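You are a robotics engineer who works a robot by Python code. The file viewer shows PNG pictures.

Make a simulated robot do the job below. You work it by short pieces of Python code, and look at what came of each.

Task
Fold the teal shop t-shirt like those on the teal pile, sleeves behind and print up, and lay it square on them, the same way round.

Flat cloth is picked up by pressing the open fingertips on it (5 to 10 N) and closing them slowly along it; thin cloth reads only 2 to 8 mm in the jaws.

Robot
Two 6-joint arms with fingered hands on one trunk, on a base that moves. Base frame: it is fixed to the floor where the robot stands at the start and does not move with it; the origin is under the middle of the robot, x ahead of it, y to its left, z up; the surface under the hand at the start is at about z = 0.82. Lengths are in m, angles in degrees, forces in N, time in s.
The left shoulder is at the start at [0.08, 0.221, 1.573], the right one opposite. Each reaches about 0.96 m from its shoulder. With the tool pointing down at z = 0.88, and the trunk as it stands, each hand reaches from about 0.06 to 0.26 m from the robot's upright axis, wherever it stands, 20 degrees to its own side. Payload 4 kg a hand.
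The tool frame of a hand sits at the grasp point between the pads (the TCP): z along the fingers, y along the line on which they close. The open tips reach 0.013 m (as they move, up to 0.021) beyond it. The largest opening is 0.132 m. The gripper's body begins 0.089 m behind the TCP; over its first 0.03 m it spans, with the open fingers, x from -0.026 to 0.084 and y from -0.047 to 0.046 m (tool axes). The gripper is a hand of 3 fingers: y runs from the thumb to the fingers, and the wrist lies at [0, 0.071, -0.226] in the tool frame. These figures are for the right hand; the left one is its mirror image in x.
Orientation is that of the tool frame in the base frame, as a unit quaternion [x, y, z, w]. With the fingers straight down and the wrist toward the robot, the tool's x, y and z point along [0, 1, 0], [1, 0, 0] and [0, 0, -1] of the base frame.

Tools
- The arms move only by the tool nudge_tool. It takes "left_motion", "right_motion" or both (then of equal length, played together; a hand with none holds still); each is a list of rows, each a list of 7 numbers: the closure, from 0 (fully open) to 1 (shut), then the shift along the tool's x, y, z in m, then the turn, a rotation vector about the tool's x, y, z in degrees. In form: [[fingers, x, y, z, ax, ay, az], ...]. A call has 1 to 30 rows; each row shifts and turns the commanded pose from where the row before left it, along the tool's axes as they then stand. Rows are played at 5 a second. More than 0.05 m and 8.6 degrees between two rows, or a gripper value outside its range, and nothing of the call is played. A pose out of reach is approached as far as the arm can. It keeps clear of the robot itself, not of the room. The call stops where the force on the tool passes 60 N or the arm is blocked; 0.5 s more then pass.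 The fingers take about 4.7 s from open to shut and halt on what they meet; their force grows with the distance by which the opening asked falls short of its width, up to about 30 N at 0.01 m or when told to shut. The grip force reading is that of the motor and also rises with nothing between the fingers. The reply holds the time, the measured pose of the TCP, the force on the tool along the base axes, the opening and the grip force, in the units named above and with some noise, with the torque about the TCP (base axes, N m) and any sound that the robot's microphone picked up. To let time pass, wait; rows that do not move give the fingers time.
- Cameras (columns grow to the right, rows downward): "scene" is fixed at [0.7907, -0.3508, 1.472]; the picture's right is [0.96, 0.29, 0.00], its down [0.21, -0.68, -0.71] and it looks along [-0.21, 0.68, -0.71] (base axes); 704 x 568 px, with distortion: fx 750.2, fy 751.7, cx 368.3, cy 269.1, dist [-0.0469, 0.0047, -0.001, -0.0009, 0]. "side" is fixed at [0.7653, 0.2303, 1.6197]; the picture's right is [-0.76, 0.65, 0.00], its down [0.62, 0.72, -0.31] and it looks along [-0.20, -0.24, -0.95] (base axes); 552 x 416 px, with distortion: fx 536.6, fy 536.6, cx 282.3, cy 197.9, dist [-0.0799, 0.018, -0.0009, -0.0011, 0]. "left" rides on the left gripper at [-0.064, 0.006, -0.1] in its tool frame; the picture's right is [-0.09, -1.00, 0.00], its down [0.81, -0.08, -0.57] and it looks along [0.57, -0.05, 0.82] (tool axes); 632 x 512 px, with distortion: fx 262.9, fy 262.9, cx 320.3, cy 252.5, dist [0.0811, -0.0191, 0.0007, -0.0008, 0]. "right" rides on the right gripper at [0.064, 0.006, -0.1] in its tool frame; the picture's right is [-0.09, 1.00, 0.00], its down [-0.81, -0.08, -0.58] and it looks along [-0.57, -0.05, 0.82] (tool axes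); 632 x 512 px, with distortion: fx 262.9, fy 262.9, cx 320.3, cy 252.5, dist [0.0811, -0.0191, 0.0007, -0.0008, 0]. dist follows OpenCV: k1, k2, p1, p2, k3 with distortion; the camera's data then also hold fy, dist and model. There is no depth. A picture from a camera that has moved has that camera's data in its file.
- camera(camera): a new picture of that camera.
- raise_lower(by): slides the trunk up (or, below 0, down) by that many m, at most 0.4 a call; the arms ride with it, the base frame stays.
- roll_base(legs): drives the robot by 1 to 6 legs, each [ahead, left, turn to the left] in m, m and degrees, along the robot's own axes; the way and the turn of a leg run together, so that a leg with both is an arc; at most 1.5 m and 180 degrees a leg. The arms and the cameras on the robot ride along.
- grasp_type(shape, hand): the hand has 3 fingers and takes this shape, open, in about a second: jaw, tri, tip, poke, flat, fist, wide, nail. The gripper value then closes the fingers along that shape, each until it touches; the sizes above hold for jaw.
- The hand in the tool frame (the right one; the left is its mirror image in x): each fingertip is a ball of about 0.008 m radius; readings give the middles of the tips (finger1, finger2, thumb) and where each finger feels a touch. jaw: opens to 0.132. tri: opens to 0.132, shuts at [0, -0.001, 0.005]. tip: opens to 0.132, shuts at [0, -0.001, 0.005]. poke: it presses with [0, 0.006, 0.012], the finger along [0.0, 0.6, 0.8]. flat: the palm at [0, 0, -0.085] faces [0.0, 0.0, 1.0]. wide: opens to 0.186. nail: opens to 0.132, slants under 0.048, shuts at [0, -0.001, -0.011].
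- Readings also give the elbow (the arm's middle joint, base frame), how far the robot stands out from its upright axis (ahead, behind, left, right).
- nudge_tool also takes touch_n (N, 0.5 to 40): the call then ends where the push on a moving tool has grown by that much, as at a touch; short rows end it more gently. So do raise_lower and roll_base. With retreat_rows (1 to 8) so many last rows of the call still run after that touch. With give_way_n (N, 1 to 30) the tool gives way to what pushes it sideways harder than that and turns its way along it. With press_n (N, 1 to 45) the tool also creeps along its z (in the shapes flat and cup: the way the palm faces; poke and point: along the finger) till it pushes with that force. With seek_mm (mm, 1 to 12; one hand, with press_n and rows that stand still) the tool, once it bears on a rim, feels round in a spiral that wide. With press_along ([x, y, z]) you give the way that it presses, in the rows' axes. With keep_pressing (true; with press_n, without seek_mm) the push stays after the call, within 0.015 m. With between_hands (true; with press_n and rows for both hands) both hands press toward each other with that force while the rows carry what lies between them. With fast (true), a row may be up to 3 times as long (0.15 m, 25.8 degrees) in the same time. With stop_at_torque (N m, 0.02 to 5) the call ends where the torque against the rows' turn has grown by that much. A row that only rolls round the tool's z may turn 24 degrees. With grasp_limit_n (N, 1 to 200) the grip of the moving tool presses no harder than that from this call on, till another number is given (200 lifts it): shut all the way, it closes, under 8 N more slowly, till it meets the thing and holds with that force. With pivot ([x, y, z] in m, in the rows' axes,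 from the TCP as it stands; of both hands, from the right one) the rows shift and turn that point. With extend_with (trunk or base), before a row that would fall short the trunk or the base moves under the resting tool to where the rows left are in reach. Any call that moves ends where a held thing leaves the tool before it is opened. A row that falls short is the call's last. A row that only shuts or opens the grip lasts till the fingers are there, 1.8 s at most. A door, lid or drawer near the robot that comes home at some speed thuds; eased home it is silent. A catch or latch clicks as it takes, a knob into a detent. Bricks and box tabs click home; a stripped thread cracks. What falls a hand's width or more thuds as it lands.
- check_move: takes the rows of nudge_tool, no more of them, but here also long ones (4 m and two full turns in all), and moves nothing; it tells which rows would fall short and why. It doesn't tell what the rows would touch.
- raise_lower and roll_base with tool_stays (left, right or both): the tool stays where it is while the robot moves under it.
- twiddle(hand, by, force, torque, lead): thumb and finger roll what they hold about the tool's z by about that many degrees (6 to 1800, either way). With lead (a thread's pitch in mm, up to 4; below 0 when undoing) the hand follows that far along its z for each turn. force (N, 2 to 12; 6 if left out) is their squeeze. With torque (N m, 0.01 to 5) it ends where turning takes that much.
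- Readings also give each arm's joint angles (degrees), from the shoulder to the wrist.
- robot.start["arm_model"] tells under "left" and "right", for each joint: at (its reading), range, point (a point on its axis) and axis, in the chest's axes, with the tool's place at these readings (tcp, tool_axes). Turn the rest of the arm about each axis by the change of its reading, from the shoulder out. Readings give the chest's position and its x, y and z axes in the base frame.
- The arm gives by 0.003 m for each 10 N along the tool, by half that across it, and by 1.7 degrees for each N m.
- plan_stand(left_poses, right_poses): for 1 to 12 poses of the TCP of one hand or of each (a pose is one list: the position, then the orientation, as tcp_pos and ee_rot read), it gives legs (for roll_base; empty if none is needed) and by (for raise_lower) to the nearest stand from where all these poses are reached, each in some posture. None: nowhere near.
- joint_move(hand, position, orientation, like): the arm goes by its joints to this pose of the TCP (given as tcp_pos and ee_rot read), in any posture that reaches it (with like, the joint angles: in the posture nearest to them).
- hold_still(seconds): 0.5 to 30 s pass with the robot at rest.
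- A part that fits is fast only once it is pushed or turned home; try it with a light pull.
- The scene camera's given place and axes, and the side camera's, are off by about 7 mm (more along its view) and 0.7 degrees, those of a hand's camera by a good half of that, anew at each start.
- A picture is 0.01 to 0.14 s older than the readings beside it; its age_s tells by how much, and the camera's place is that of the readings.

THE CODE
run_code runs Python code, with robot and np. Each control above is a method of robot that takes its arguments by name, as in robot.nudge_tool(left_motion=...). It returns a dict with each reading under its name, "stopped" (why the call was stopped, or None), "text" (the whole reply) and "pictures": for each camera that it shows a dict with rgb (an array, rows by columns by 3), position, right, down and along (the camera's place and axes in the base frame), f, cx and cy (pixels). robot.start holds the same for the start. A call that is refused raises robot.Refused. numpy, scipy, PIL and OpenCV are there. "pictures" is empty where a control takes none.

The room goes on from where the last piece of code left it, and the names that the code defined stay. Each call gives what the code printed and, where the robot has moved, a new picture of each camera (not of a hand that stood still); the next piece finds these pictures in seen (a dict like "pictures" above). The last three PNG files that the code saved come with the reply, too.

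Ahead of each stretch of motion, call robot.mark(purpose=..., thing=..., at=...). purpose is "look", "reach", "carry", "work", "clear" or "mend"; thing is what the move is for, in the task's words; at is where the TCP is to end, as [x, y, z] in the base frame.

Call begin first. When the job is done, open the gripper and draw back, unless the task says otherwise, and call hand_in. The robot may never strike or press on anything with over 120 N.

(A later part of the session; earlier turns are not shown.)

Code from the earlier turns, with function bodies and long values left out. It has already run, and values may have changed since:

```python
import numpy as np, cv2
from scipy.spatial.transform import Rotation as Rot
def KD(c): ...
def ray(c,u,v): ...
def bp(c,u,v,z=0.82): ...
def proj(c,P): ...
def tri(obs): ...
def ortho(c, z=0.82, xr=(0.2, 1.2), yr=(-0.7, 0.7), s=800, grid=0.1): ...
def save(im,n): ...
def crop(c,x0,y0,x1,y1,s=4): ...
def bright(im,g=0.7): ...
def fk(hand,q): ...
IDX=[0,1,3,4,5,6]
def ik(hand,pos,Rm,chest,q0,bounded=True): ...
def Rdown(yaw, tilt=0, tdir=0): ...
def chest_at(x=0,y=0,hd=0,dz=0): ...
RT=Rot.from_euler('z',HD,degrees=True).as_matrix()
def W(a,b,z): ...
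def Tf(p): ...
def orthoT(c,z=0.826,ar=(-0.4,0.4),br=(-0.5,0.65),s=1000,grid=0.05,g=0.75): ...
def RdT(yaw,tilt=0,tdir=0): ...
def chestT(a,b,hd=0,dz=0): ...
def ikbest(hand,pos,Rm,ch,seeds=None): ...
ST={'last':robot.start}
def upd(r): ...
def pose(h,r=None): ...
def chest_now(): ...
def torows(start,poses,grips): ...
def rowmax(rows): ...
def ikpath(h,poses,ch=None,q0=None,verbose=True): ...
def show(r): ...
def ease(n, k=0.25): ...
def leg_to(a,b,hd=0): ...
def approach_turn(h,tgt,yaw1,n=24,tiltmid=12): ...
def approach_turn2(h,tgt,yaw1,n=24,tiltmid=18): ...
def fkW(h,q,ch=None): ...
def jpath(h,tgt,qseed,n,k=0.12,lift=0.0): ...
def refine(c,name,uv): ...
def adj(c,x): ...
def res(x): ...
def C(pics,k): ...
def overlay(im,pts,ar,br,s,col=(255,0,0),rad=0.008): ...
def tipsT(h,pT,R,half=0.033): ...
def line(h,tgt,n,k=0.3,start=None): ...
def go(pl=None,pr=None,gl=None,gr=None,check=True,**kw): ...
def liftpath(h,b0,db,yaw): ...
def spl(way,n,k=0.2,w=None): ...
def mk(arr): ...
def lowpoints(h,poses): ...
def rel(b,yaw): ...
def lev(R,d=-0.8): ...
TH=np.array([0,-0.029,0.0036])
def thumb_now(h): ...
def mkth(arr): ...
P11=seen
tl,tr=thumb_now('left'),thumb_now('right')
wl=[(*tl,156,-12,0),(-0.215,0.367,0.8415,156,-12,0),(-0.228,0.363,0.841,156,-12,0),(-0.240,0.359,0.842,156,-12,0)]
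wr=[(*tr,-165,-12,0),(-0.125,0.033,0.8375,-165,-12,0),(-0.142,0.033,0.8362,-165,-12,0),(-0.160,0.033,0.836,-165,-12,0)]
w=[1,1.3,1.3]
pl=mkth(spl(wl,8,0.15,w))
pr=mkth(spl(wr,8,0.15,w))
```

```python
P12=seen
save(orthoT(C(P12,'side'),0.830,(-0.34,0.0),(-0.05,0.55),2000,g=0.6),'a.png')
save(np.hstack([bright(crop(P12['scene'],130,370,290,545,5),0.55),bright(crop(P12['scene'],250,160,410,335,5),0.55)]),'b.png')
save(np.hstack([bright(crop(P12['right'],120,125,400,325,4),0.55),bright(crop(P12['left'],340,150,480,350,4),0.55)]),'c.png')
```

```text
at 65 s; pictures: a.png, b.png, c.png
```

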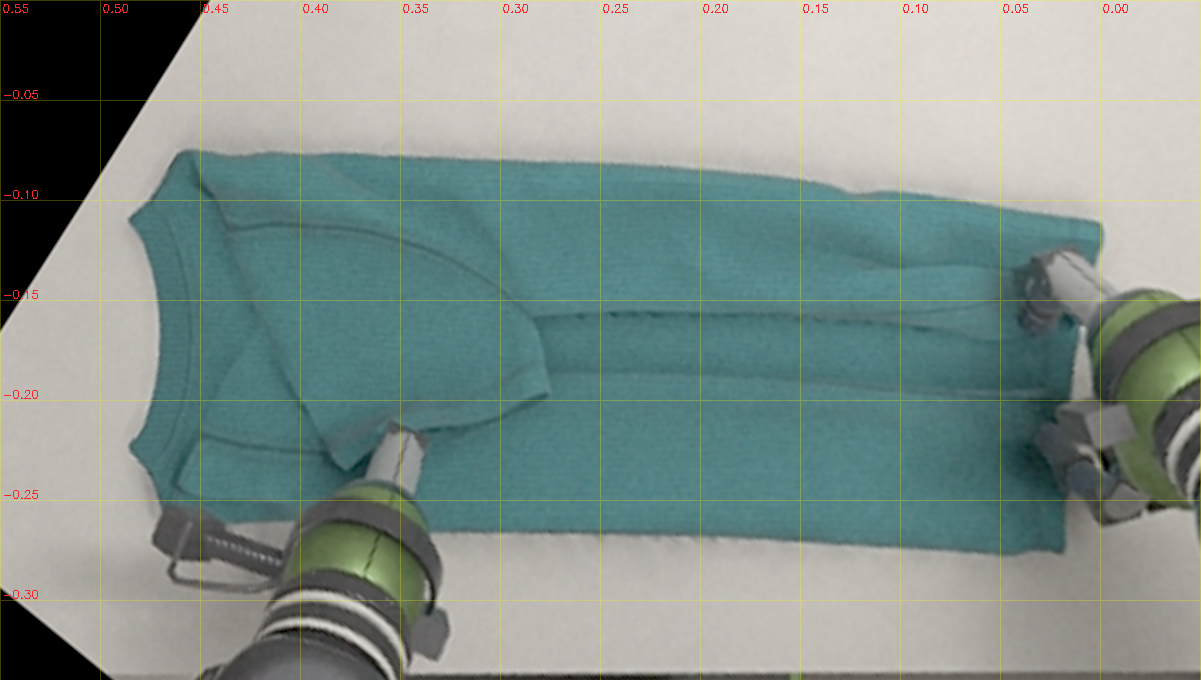

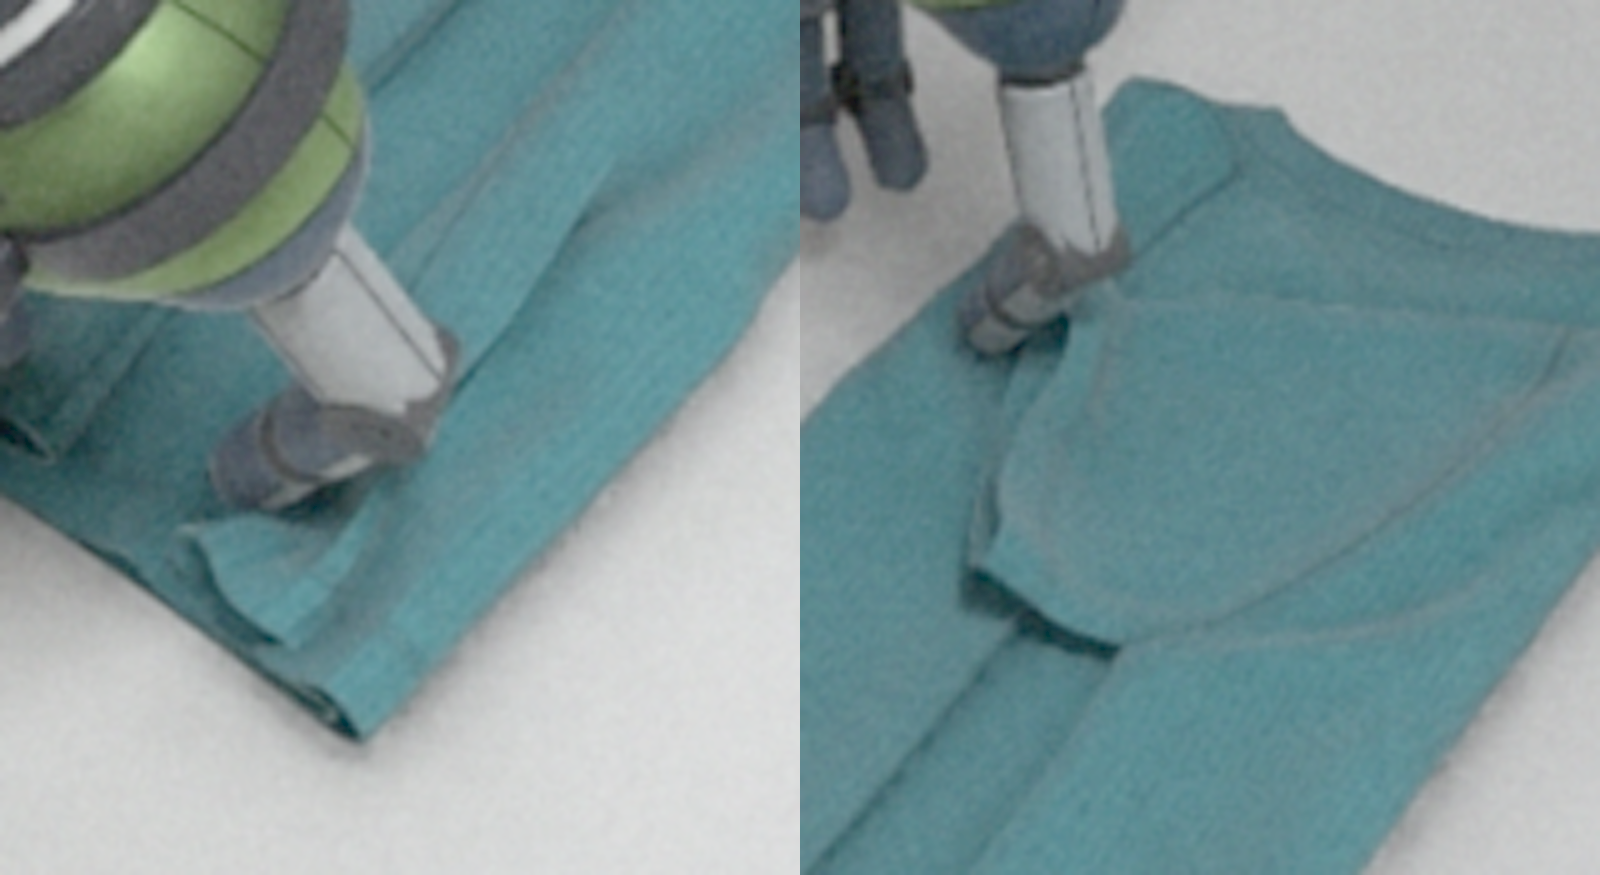

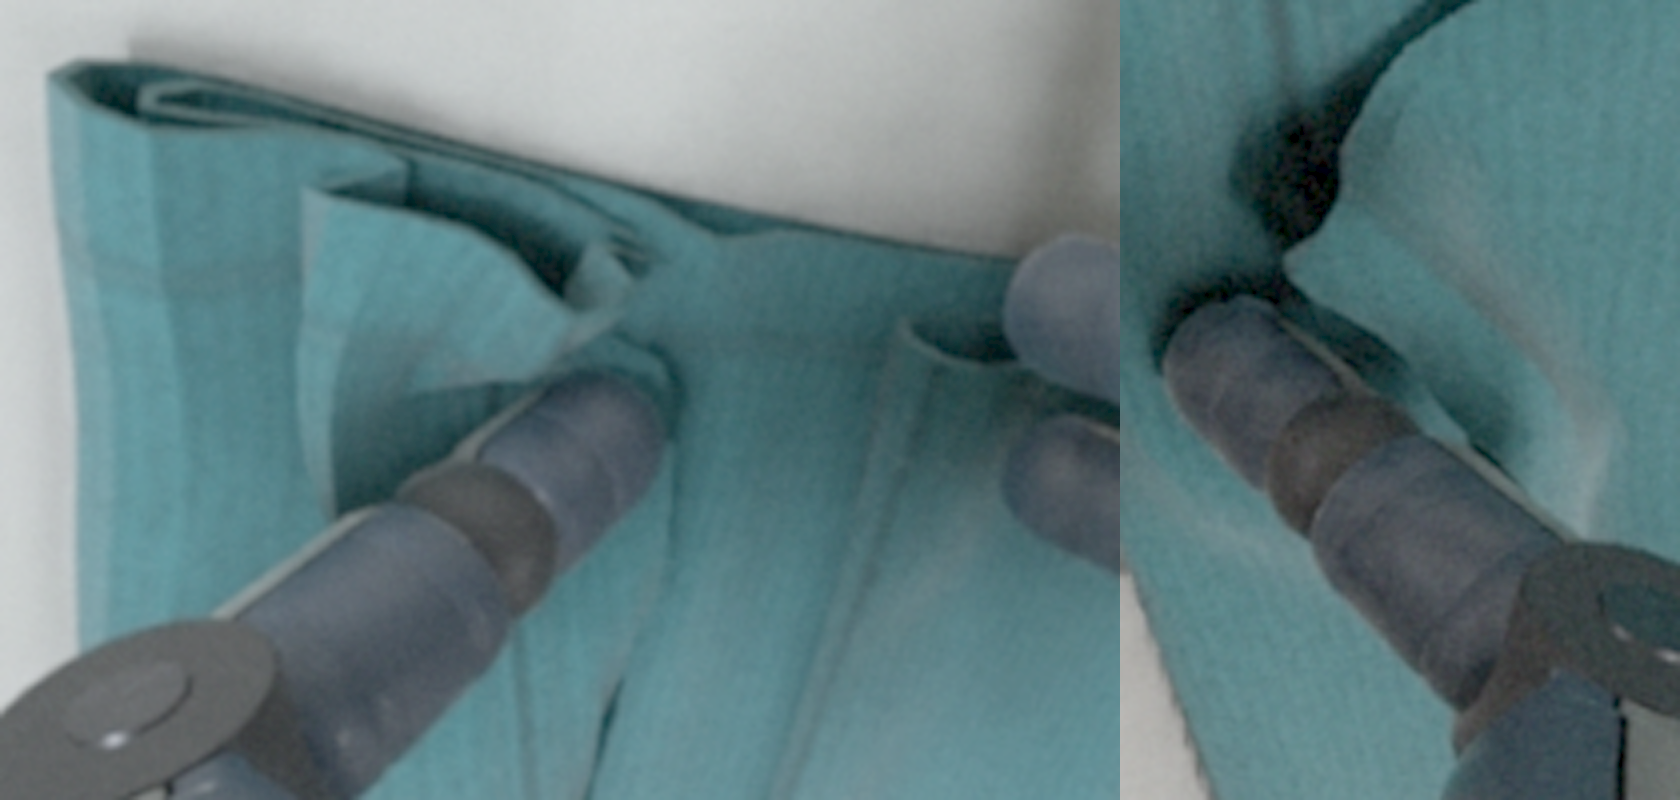

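```python
def segdist(p1,q1,p2,q2):
    t=np.linspace(0,1,12)[:,None]; A=p1+(q1-p1)*t; d=q2-p2; L=d@d
    s=np.clip(((A-p2)@d)/L,0,1) if L>1e-12 else np.zeros(len(A))
    return np.linalg.norm(A-(p2+s[:,None]*d),axis=1).min()
def caps(h,q,ch):
    p,R,pts=fk(h,q); f=lambda v: Tf(ch[0]+ch[1]@v); sx=1 if h=='right' else -1
    T=lambda v: f(p+R@np.array(v,float))
    return [('upper',f(pts[1]),f(pts[3]),0.055),('fore',f(pts[3]),f(pts[5]),0.042),('wrist',f(pts[5]),f(pts[5]),0.058),
            ('neck',f(pts[5]),T((0,0.01,-0.15)),0.04),('palm',T((0,0,-0.125)),T((0,0,-0.125)),0.046),
            ('cam',T((sx*0.03,0.006,-0.12)),T((sx*0.07,0.006,-0.105)),0.022),
            ('fing',T((0,0.055,-0.04)),T((0,0.02,0)),0.024),('thumb',T((0,-0.055,-0.04)),T((0,-0.02,0)),0.012)]
def clear(ql,qr,ch):
    A,B=caps('left',ql,ch),caps('right',qr,ch)
    d=min((segdist(a[1],a[2],b[1],b[2])-a[3]-b[3],a[0],b[0]) for a in A for b in B)
    wall=min(min(c[1][1],c[2][1])-c[3] for c in A+B)+0.478
    return round(d[0],3),d[1],d[2],'wall',round(wall,3)
def Rab(yaw,ta=0,tb=0):
    # fingers lean by ta toward +a and by tb toward +b
    t=np.hypot(ta,tb); return RdT(yaw,t,np.degrees(np.arctan2(tb,ta)))
def test(nm,ch,L,Rr):
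    ql,el=ikbest('left',W(*L[:3]),Rab(*L[3:]),ch,[100,60,140]); qr,er=ikbest('right',W(*Rr[:3]),Rab(*Rr[3:]),ch,[100,60,140])
    print('%-9s'%nm,ql[IDX].round(),round(el),qr[IDX].round(),round(er),clear(ql,qr,ch))
for dz in [-0.23,-0.15]:
    ch=chestT(-0.6715,0.2317,0,dz); print('dz',dz)
    test('hem',ch,(-0.131,0.036,0.838,105,0,0),(-0.251,0.05,0.838,-105,0,0))
    test('mid',ch,(-0.105,0.22,0.97,105,0,-12),(-0.24,0.22,0.97,-105,8,-5))
    test('end',ch,(-0.098,0.415,0.865,105,0,-28),(-0.236,0.415,0.865,-105,8,-10))
    test('foldedge',ch,(-0.10,0.25,0.84,100,0,28),(-0.238,0.25,0.84,-100,0,28))
    test('lifted',ch,(-0.05,0.2,1.12,100,10,0),(-0.188,0.2,1.12,-100,15,0))
for dz in [-0.3,-0.23,-0.15]:
    ch=chestT(-0.665,-0.14,0,dz); print('pile dz',dz)
    test('over',ch,(0.157,-0.34,1.12,100,25,-20),(0.02,-0.34,1.12,-100,20,-20))
    test('mid',ch,(0.153,-0.22,1.0,100,22,-22),(0.016,-0.22,1.0,-100,18,-22))
    test('down',ch,(0.148,-0.11,0.895,100,22,-28),(0.01,-0.11,0.895,-100,18,-25))
```

```text
dz -0.23
hem       [-38.  30.  71.  24. -69. 141.] 0 [   5.   -7.  120.   40. -101.  112.] 0 (np.float64(-0.01), 'palm', 'cam', 'wall', np.float64(0.402))
mid       [-14.  23. 102.  45. -94. 137.] 0 [ -28.    6.  130.   22. -103.  141.] 0 (np.float64(0.026), 'palm', 'cam', 'wall', np.float64(0.434))
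end       [ 15.  18.  85.  69. -99. 107.] 0 [-51.  18.  94.   5. -79. 153.] 0 (np.float64(0.02), 'fore', 'palm', 'wall', np.float64(0.434))
foldedge  [-27.  26.  79.   7. -94. 127.] 0 [-12.  -5. 108.  63. -78. 115.] 0 (np.float64(0.007), 'palm', 'cam', 'wall', np.float64(0.434))
lifted    [ -20.   43.   99.   32. -108.  136.] 0 [ -19.   24.  135.   35. -115.  142.] 16 (np.float64(0.016), 'palm', 'cam', 'wall', np.float64(0.434))
dz -0.15
hem       [-38.  31.  57.  28. -56. 134.] 0 [  5.  -9. 108.  39. -91. 103.] 0 (np.float64(-0.01), 'palm', 'cam', 'wall', np.float64(0.402))
mid       [-14.  18.  95.  45. -85. 128.] 0 [-28.  -1. 123.  21. -89. 136.] 0 (np.float64(0.026), 'palm', 'cam', 'wall', np.float64(0.434))
end       [ 15.  18.  71.  67. -94.  95.] 0 [-51.  16.  84.   5. -67. 152.] 0 (np.float64(0.034), 'fore', 'neck', 'wall', np.float64(0.434))
foldedge  [-27.  26.  66.   7. -81. 125.] 0 [-12.  -5.  95.  67. -73. 102.] 0 (np.float64(0.007), 'palm', 'cam', 'wall', np.float64(0.434))
lifted    [ -20.   35.   98.   31. -100.  131.] 0 [ -20.   15.  132.   31. -108.  135.] 0 (np.float64(0.012), 'palm', 'cam', 'wall', np.float64(0.434))
pile dz -0.3
over      [-24.  72.  39.  45. -61. 111.] 0 [  -3.   47.  102.   21. -115.  112.] 27 (np.float64(-0.007), 'palm', 'cam', 'wall', np.float64(0.062))
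mid       [-13.  56.  53.  55. -68. 104.] 0 [ -17.   40.   94.   11. -107.  115.] 0 (np.float64(-0.004), 'palm', 'cam', 'wall', np.float64(0.062))
down      [ -2.  48.  47.  70. -71.  85.] 0 [-29.  38.  78.   3. -89. 122.] 0 (np.float64(0.0), 'palm', 'cam', 'wall', np.float64(0.062))
pile dz -0.23
over      [-24.  68.  37.  48. -56. 106.] 0 [  -3.   42.  101.   21. -115.  109.] 0 (np.float64(-0.005), 'palm', 'cam', 'wall', np.float64(0.062))
mid       [-13.  53.  45.  59. -62.  95.] 0 [-17.  34.  92.  11. -98. 114.] 0 (np.float64(-0.004), 'palm', 'cam', 'wall', np.float64(0.062))
down      [ -2.  52.  28.  76. -66.  70.] 0 [-29.  35.  72.   3. -79. 121.] 0 (np.float64(0.0), 'palm', 'cam', 'wall', np.float64(0.062))
pile dz -0.15
over      [-24.  66.  26.  56. -49.  94.] 0 [  -3.   34.  100.   20. -106.  105.] 0 (np.float64(-0.005), 'palm', 'cam', 'wall', np.float64(0.062))
mid       [-13.  57.  26.  68. -55.  78.] 0 [-17.  29.  86.  11. -87. 112.] 0 (np.float64(-0.004), 'palm', 'cam', 'wall', np.float64(0.062))
down      [ -3.  53.  12.  83. -59.  53.] 23 [-29.  34.  60.   3. -66. 121.] 0 (np.float64(-0.023), 'palm', 'cam', 'wall', np.float64(0.062))
at 65 s; pictures: none, as the robot has not moved
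```

```python
def Rp(yaw,roll=0,pitch=0):
    # vertical hand at yaw, turned about its closing line (roll) and about its x (pitch)
    return RdT(yaw)@Rot.from_rotvec([0,np.radians(roll),0]).as_matrix()@Rot.from_rotvec([np.radians(pitch),0,0]).as_matrix()
def test2(nm,ch,L,Rr):
    ql,el=ikbest('left',W(*L[0]),L[1],ch,[100,60,140]); qr,er=ikbest('right',W(*Rr[0]),Rr[1],ch,[100,60,140])
    print('%-14s'%nm,ql[IDX].round(),round(el),qr[IDX].round(),round(er),clear(ql,qr,ch),'zL',(RT.T@L[1])[:,2].round(2),'zR',(RT.T@Rr[1])[:,2].round(2))
ch=chestT(-0.6715,0.2317,0,-0.19)
for yl,yr,rl_,rr_ in [(105,-105,0,8),(110,-110,4,6),(115,-115,3,5),(120,-120,0,5),(105,-120,0,5),(125,-125,0,0),(100,-115,4,6)]:
    test2(str((yl,yr,rl_,rr_)),ch,((-0.131,0.036,0.838),Rp(yl,rl_)),((-0.251,0.05,0.838),Rp(yr,rr_)))
# what does the robot's own check say? (targets lowered by the 0.04 that the trunk will rise)
def chk(L,Rr,dz=0.04,db=0,da=0):
    off=RT@np.array([da,db,-dz])
    mid=[(W(-0.10,0.2,0.9),RdT(130))]
    a=torows(pose('left'),mid+[(W(*L[0])+off,L[1])],0.7); b=torows(pose('right'),[(W(*Rr[0])+off,Rr[1])]*2,0.7)
    print(robot.check_move(left_motion=a,right_motion=b)['text'].split('left fingertips')[0])
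for yl,yr,rl_,rr_ in [(90,-90,0,0),(105,-105,0,0),(110,-110,4,6),(120,-120,0,5),(135,-135,0,0)]:
    print(yl,yr,rl_,rr_); chk(((-0.131,0.036,0.838),Rp(yl,rl_)),((-0.251,0.05,0.838),Rp(yr,rr_)))
```

```text
(105, -105, 0, 8) [-38.  30.  65.  26. -63. 138.] 0 [  4. -13. 118.  38. -89. 103.] 0 (np.float64(0.002), 'palm', 'cam', 'wall', np.float64(0.41)) zL [ 0.  0. -1.] zR [ 0.13 -0.04 -0.99]
(110, -110, 4, 6) [-37.  31.  63.  26. -62. 143.] 0 [  4. -13. 118.  37. -87. 108.] 0 (np.float64(0.01), 'palm', 'cam', 'wall', np.float64(0.412)) zL [-0.07 -0.02 -1.  ] zR [ 0.1  -0.04 -0.99]
(115, -115, 3, 5) [-38.  30.  65.  22. -60. 149.] 0 [  3. -13. 118.  35. -85. 113.] 0 (np.float64(0.009), 'palm', 'cam', 'wall', np.float64(0.414)) zL [-0.05 -0.02 -1.  ] zR [ 0.08 -0.04 -1.  ]
(120, -120, 0, 5) [-40.  28.  67.  15. -58. 156.] 0 [  2. -14. 119.  33. -82. 118.] 0 (np.float64(0.007), 'palm', 'cam', 'wall', np.float64(0.419)) zL [ 0.  0. -1.] zR [ 0.08 -0.04 -1.  ]
(105, -120, 0, 5) [-38.  30.  65.  26. -63. 138.] 0 [  2. -14. 119.  33. -82. 118.] 0 (np.float64(0.007), 'palm', 'cam', 'wall', np.float64(0.419)) zL [ 0.  0. -1.] zR [ 0.08 -0.04 -1.  ]
(125, -125, 0, 0) [-40.  28.  68.  11. -57. 163.] 0 [  4. -12. 117.  34. -83. 124.] 0 (np.float64(0.008), 'palm', 'cam', 'wall', np.float64(0.412)) zL [ 0.  0. -1.] zR [ 0.  0. -1.]
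(100, -115, 4, 6) [-37.  33.  60.  32. -66. 132.] 0 [  3. -13. 119.  35. -84. 113.] 0 (np.float64(0.013), 'palm', 'cam', 'wall', np.float64(0.416)) zL [-0.07 -0.01 -1.  ] zR [ 0.09 -0.04 -0.99]
90 -90 0 0
every row is in reach

105 -105 0 0
every row is in reach

110 -110 4 6
every row is in reach

120 -120 0 5
every row is in reach

135 -135 0 0
left hand would fall short: row 2 (row 2: joint 6 at its end (1 is at the shoulder); short by 0.026 m and 1.0 degrees; no clear posture reaches the last pose from here; it does with the base -0.071 m ahead and -0.071 to the left; it does with the tool turned by [-15.0, 2.0, 0.0] degrees about the base axes; with extend_with the robot looks for a place from which the rows are in reach)
at 66 s; pictures: scene, side
```

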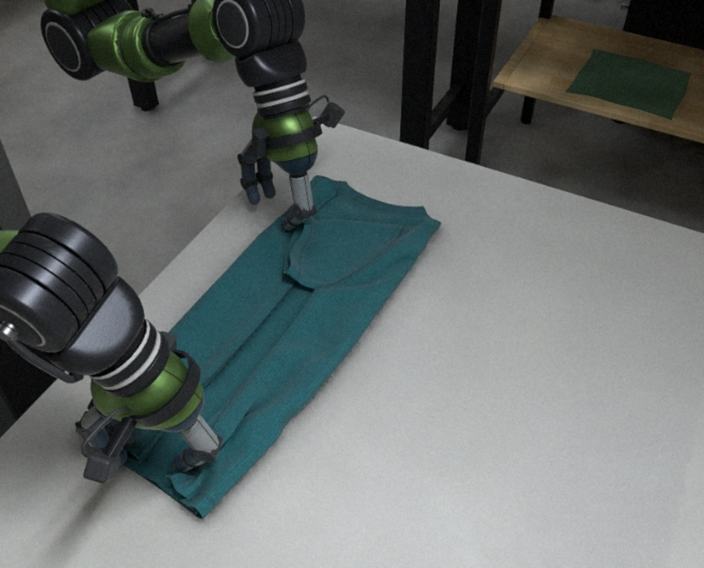

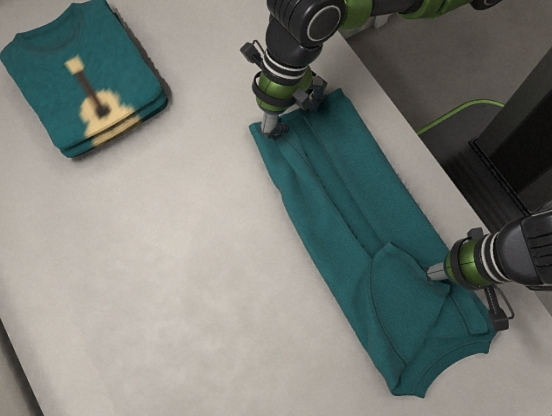

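```python
robot.mark(purpose='reach',thing='teal t-shirt (both hem corners)',at=[float(x) for x in W(-0.131,0.036,0.838)])
r=upd(robot.raise_lower(by=0.04)); show(r)
GL=np.array([-0.131,0.036]); GR=np.array([-0.251,0.050])
RL,RR=Rp(100,4,-0.8),Rp(-115,6,-0.8)
def pathclear(pl,pr,ch=None,q0=(None,None)):
    ch=ch or chest_now()
    ql,_=ikpath('left',pl,ch,q0[0]); qr,_=ikpath('right',pr,ch,q0[1])
    cs=[clear(a,b,ch) for a,b in zip(ql,qr)]
    i=int(np.argmin([c[0] for c in cs])); print('   least clearance',cs[i][:3],'row',i,'wall',min(c[4] for c in cs))
    return ql,qr
def arcline(h,tgt,n,lift,k=0.3):
    return [(p+[0,0,lift*np.sin(np.pi*s)],R) for (p,R),s in zip(line(h,tgt,n,k),ease(n,k))]
pl=arcline('left',(W(*GL,0.878),RL),15,0.015); pr=arcline('right',(W(*GR,0.878),RR),11,0.008); pr+= [pr[-1]]*4
pathclear(pl,pr)
print(rowmax(torows(pose('left'),pl,0.7)),rowmax(torows(pose('right'),pr,0.7)))
r=go(pl,pr,0.70,0.70)
```

```text
t 66.9 stopped None
  left T [-0.2658  0.3708  0.891 ] z-axis [-0.21  0.   -0.98] yaw 155.5 F [0.6, 1.4, -1.0] w 0.039 g 0.0 q [-10.3, -7.0, 0.0, 123.8, 10.6, -89.3, 170.4]
     tips [[-0.0119, 0.028, 0.0048], [0.0126, 0.0279, 0.0065], [-0.0003, -0.0296, 0.0037]]
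  right T [-0.1863  0.0256  0.8852] z-axis [-0.21  0.   -0.98] yaw -164.6 F [0.1, 0.1, -0.8] w 0.0396 g 0.1 q [1.0, 3.2, 0.0, 111.9, 10.1, -88.3, 167.3]
     tips [[0.0119, 0.028, 0.0047], [-0.0121, 0.0282, 0.0049], [0.0004, -0.029, 0.0036]]
  base [-0.6715  0.2317] 0.10000000000000142 chest z 1.3824
left err max 0.0 at 0 qmin [-37.  -6.   0.  64.  11. -89. 135.] qmax [-11.  34.   0. 122.  30. -72. 170.] dqmax [3. 4. 0. 7. 2. 2. 4.]
right err max 0.0 at 1 qmin [  1. -11.   0. 112.  11. -90. 117.] qmax [  3.   3.   0. 124.  34. -88. 166.] dqmax [0. 2. 0. 2. 3. 1. 6.]
   least clearance (np.float64(0.011), 'palm', 'cam') row 13 wall 0.414
(np.float64(0.031), np.float64(4.81)) (np.float64(0.0085), np.float64(6.07))
t 71.3 stopped None
  left T [-0.1301  0.036   0.8788] z-axis [-0.07  0.   -1.  ] yaw 99.8 F [-0.3, 0.6, -0.1] w 0.039 g 0.1 q [-37.0, 33.1, 0.0, 66.1, 29.5, -72.6, 135.9]
     tips [[-0.0119, 0.028, 0.0048], [0.0126, 0.0279, 0.0065], [-0.0003, -0.0296, 0.0037]]
  right T [-0.2514  0.0489  0.8783] z-axis [ 0.09 -0.05 -0.99] yaw -114.8 F [0.1, -0.1, 0.1] w 0.0396 g 0.0 q [3.1, -12.0, 0.0, 124.7, 33.9, -90.6, 116.8]
     tips [[0.0119, 0.028, 0.0047], [-0.0121, 0.0282, 0.0049], [0.0004, -0.029, 0.0036]]
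  base [-0.6715  0.2317] 0.10000000000000142 chest z 1.3824
at 71 s; pictures: scene, right, left, side
```

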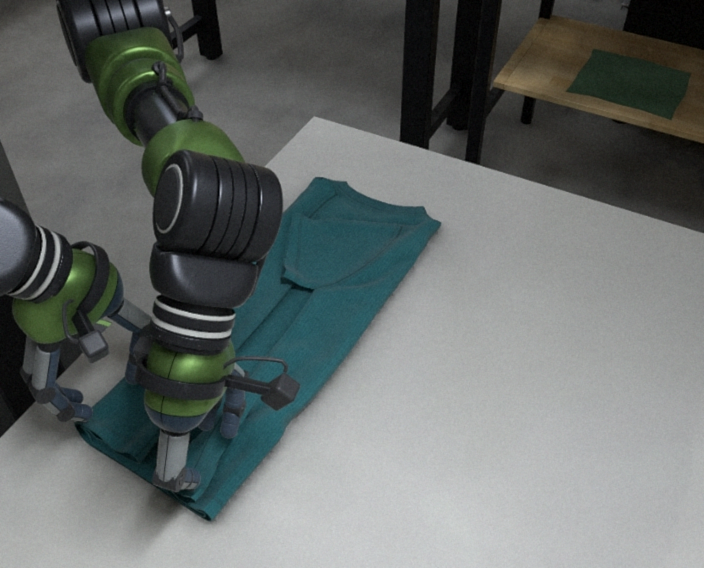

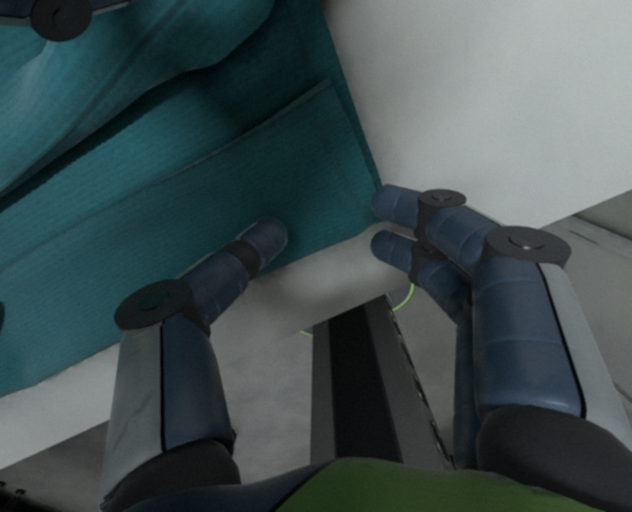

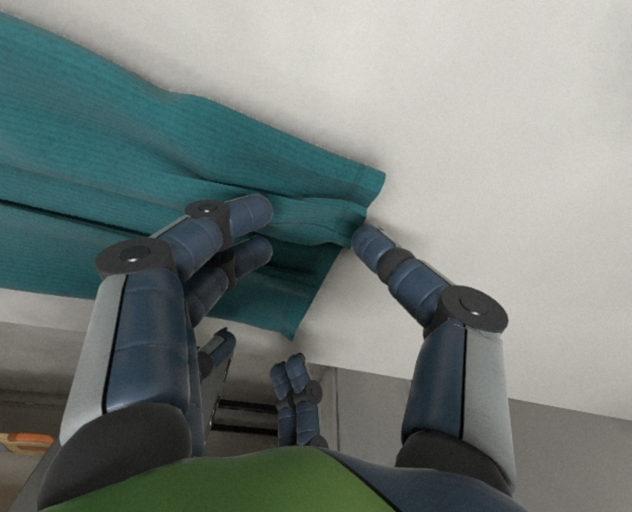

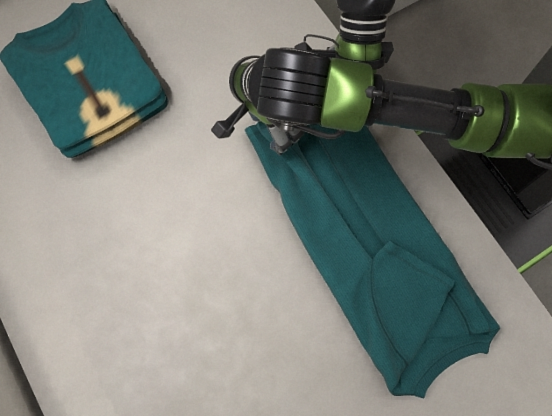

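```python
P13=seen
ar=(-0.31,-0.06);br=(-0.04,0.2)
def ov(cam,z):
    im=orthoT(C(P13,cam),z,ar,br,2400,g=0.55)
    overlay(im,tipsT('left',np.r_[GL,0.838],RL,0.028),ar,br,2400); overlay(im,tipsT('right',np.r_[GR,0.838],RR,0.028),ar,br,2400); return im
save(np.hstack([ov('left',0.826),ov('right',0.826),ov('scene',0.826)]),'a.png')
save(orthoT(C(P13,'side'),0.830,(-0.34,0.0),(-0.05,0.55),2000,g=0.6),'b.png')
save(bright(crop(P13['scene'],60,380,260,535,5),0.5),'c.png')
```

```text
at 71 s; pictures: a.png, b.png, c.png
```

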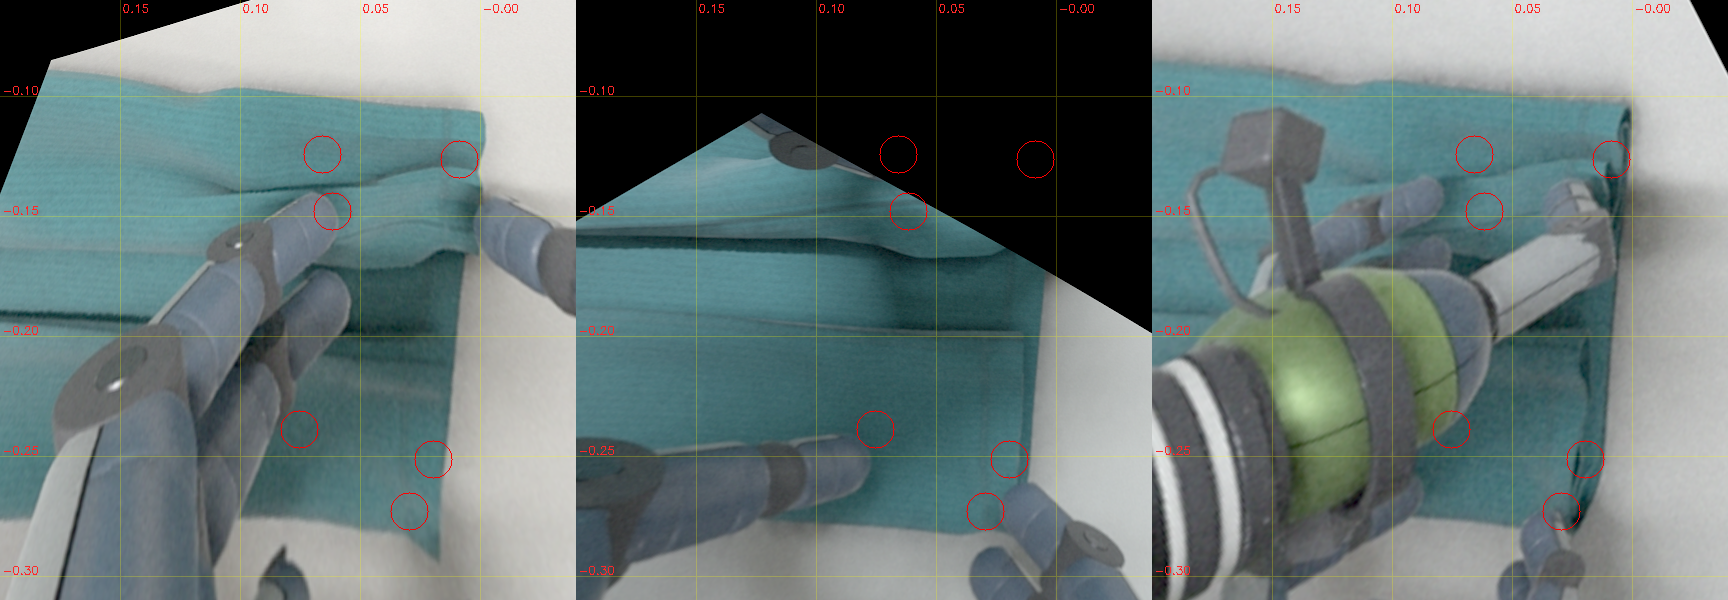

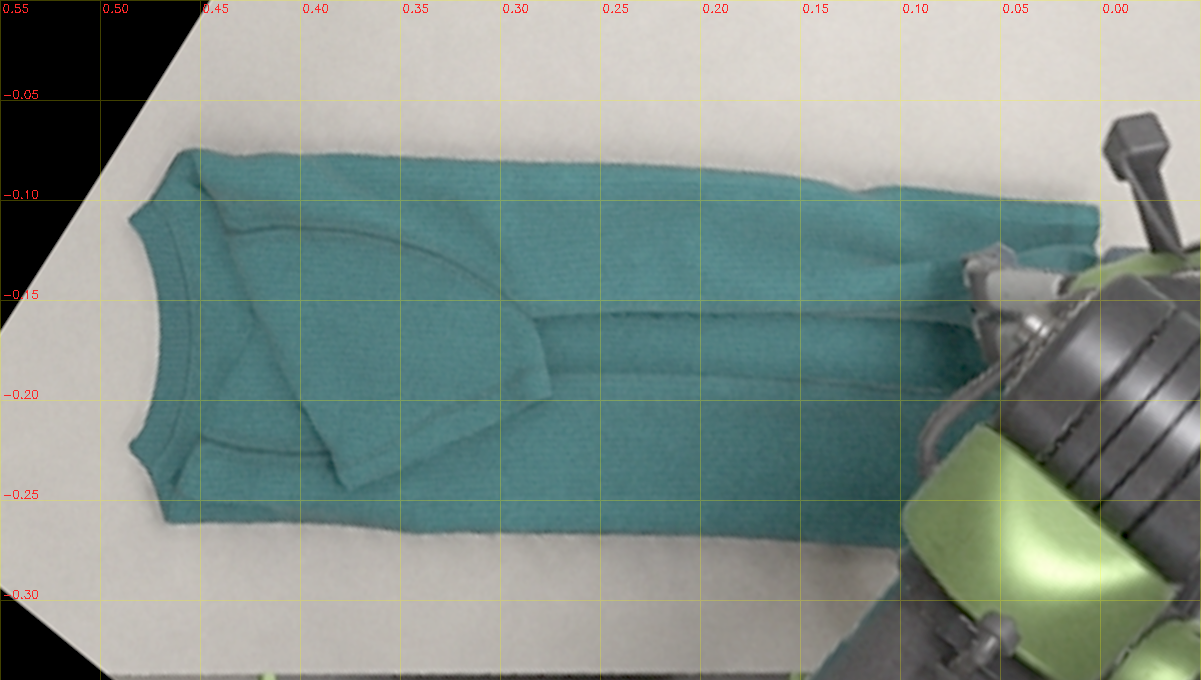

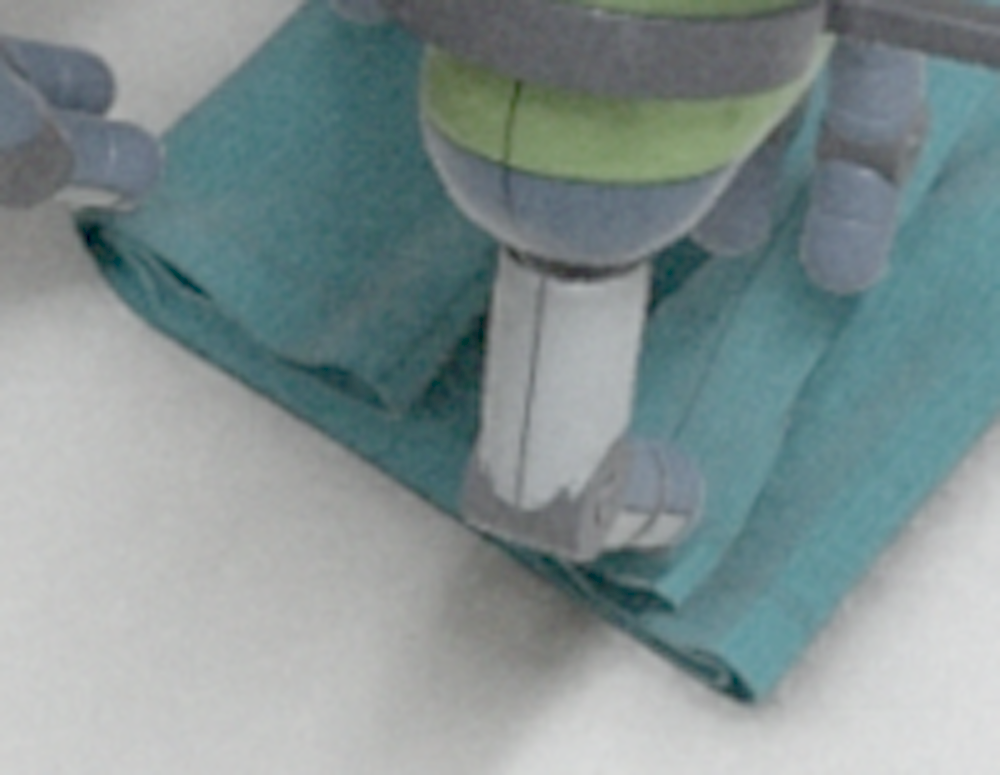

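```python
GL=np.array([-0.126,0.040]); GR=np.array([-0.247,0.055])
pl=line('left',(W(*GL,0.844),RL),4); pr=line('right',(W(*GR,0.844),RR),4)
pathclear(pl,pr)
r=go(pl,pr,0.66,0.66)
still=[[0.66,0,0,0,0,0,0]]*7
r=upd(robot.nudge_tool(left_motion=still,right_motion=still,press_n=7)); show(r)
if min(r['left_contact_force'][2],r['right_contact_force'][2])>4.5:
    rows=[[float(g),0,0,0,0,0,0] for g in np.linspace(0.69,1.0,11)]+[[1,0,0,0,0,0,0]]*2
    r=upd(robot.nudge_tool(left_motion=rows,right_motion=rows,press_n=7)); show(r)
```

```text
left err max 0.0 at 2 qmin [-37.  34.   0.  58.  30. -71. 132.] qmax [-36.  34.   0.  63.  31. -67. 135.] dqmax [0. 0. 0. 2. 0. 2. 1.]
right err max 0.0 at 0 qmin [  2. -12.   0. 119.  33. -90. 115.] qmax [  3. -11.   0. 123.  34. -85. 117.] dqmax [0. 0. 0. 2. 0. 2. 1.]
   least clearance (np.float64(0.013), 'palm', 'cam') row 0 wall 0.418
t 72.5 stopped None
  left T [-0.1259  0.04    0.8435] z-axis [-0.07  0.   -1.  ] yaw 99.8 F [0.1, 1.6, 0.3] w 0.0441 g 0.1 q [-36.5, 33.4, 0.0, 59.8, 30.8, -67.7, 132.2]
     tips [[-0.0116, 0.0292, 0.0059], [0.0118, 0.0296, 0.0065], [0.0004, -0.0322, 0.0038]]
  right T [-0.2469  0.0554  0.8437] z-axis [ 0.09 -0.05 -0.99] yaw -114.8 F [0.3, 0.0, 0.2] w 0.0444 g 0.1 q [1.8, -12.6, 0.0, 119.3, 33.5, -84.9, 114.5]
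     tips [[0.0122, 0.0298, 0.0047], [-0.0127, 0.03, 0.0047], [0.0002, -0.0313, 0.0042]]
  base [-0.6715  0.2317] 0.10000000000000142 chest z 1.3824
t 74.6 stopped None
  left T [-0.1261  0.0391  0.8386] z-axis [-0.07 -0.01 -1.  ] yaw 100.3 F [-0.9, 0.9, 7.7] w 0.0444 g 0.1 q [-36.4, 33.4, 0.0, 58.7, 31.3, -66.3, 131.8]
     tips [[-0.0126, 0.0308, 0.0047], [0.0118, 0.0318, 0.0062], [0.0, -0.0312, 0.0044]]
  right T [-0.2463  0.0551  0.8379] z-axis [ 0.09 -0.06 -0.99] yaw -115.4 F [-0.3, -0.5, 6.6] w 0.0456 g 0.1 q [1.8, -12.7, 0.0, 118.3, 33.4, -83.7, 114.2]
     tips [[0.0122, 0.0298, 0.0047], [-0.0122, 0.0306, 0.0047], [0.0002, -0.0313, 0.0042]]
  base [-0.6715  0.2317] 0.10000000000000142 chest z 1.3824
t 81.0 stopped None
  left T [-0.1266  0.04    0.8355] z-axis [-0.06 -0.   -1.  ] yaw 100.4 F [0.7, 1.4, 6.7] w 0.0159 g 30.1 q [-36.5, 33.3, 0.0, 58.4, 31.0, -66.0, 131.8]
     tips [[-0.0116, 0.0106, 0.0034], [0.0115, 0.0111, 0.0032], [0.0004, -0.0089, -0.0009]]
  right T [-0.246   0.0545  0.8358] z-axis [ 0.09 -0.06 -0.99] yaw -115.5 F [0.6, -0.3, 7.0] w 0.0081 g 29.7 q [2.0, -12.7, 0.0, 117.9, 33.5, -83.4, 113.9]
     tips [[0.0121, 0.0079, 0.0026], [-0.0122, 0.0068, 0.0029], [0.0002, -0.0049, -0.0004]]
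  base [-0.6715  0.2317] 0.10000000000000142 chest z 1.3824
at 81 s; pictures: scene, right, left, side
```

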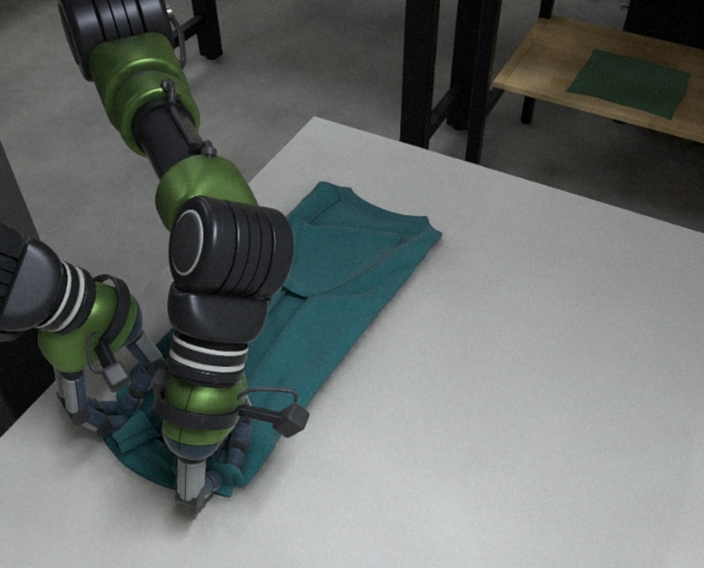

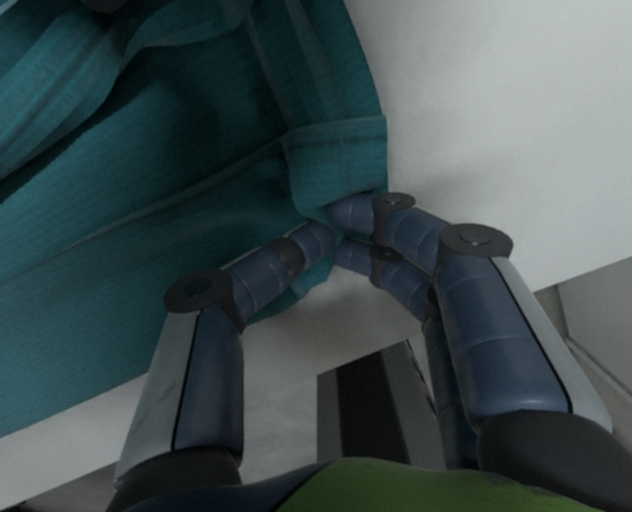

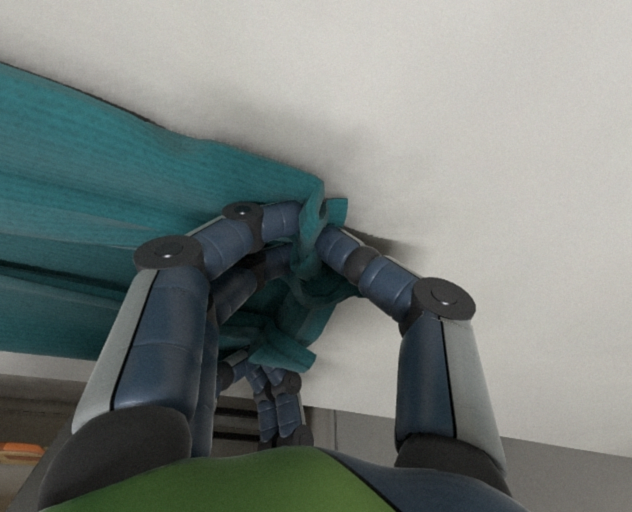

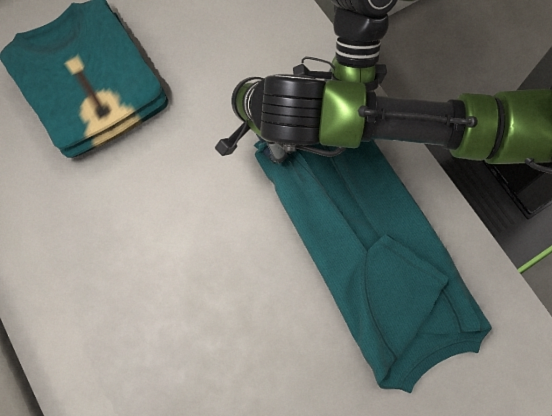

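```python
P14=seen
save(bright(crop(P14['right'],230,70,420,330,4),0.45),'a.png')
save(np.hstack([bright(crop(P14['scene'],70,370,260,520,5),0.45),bright(crop(P14['left'],215,260,365,410,5),0.45)]),'b.png')
save(orthoT(C(P14,'side'),0.830,(-0.34,0.0),(-0.05,0.55),2000,g=0.6),'c.png')
```

```text
at 81 s; pictures: a.png, b.png, c.png
```

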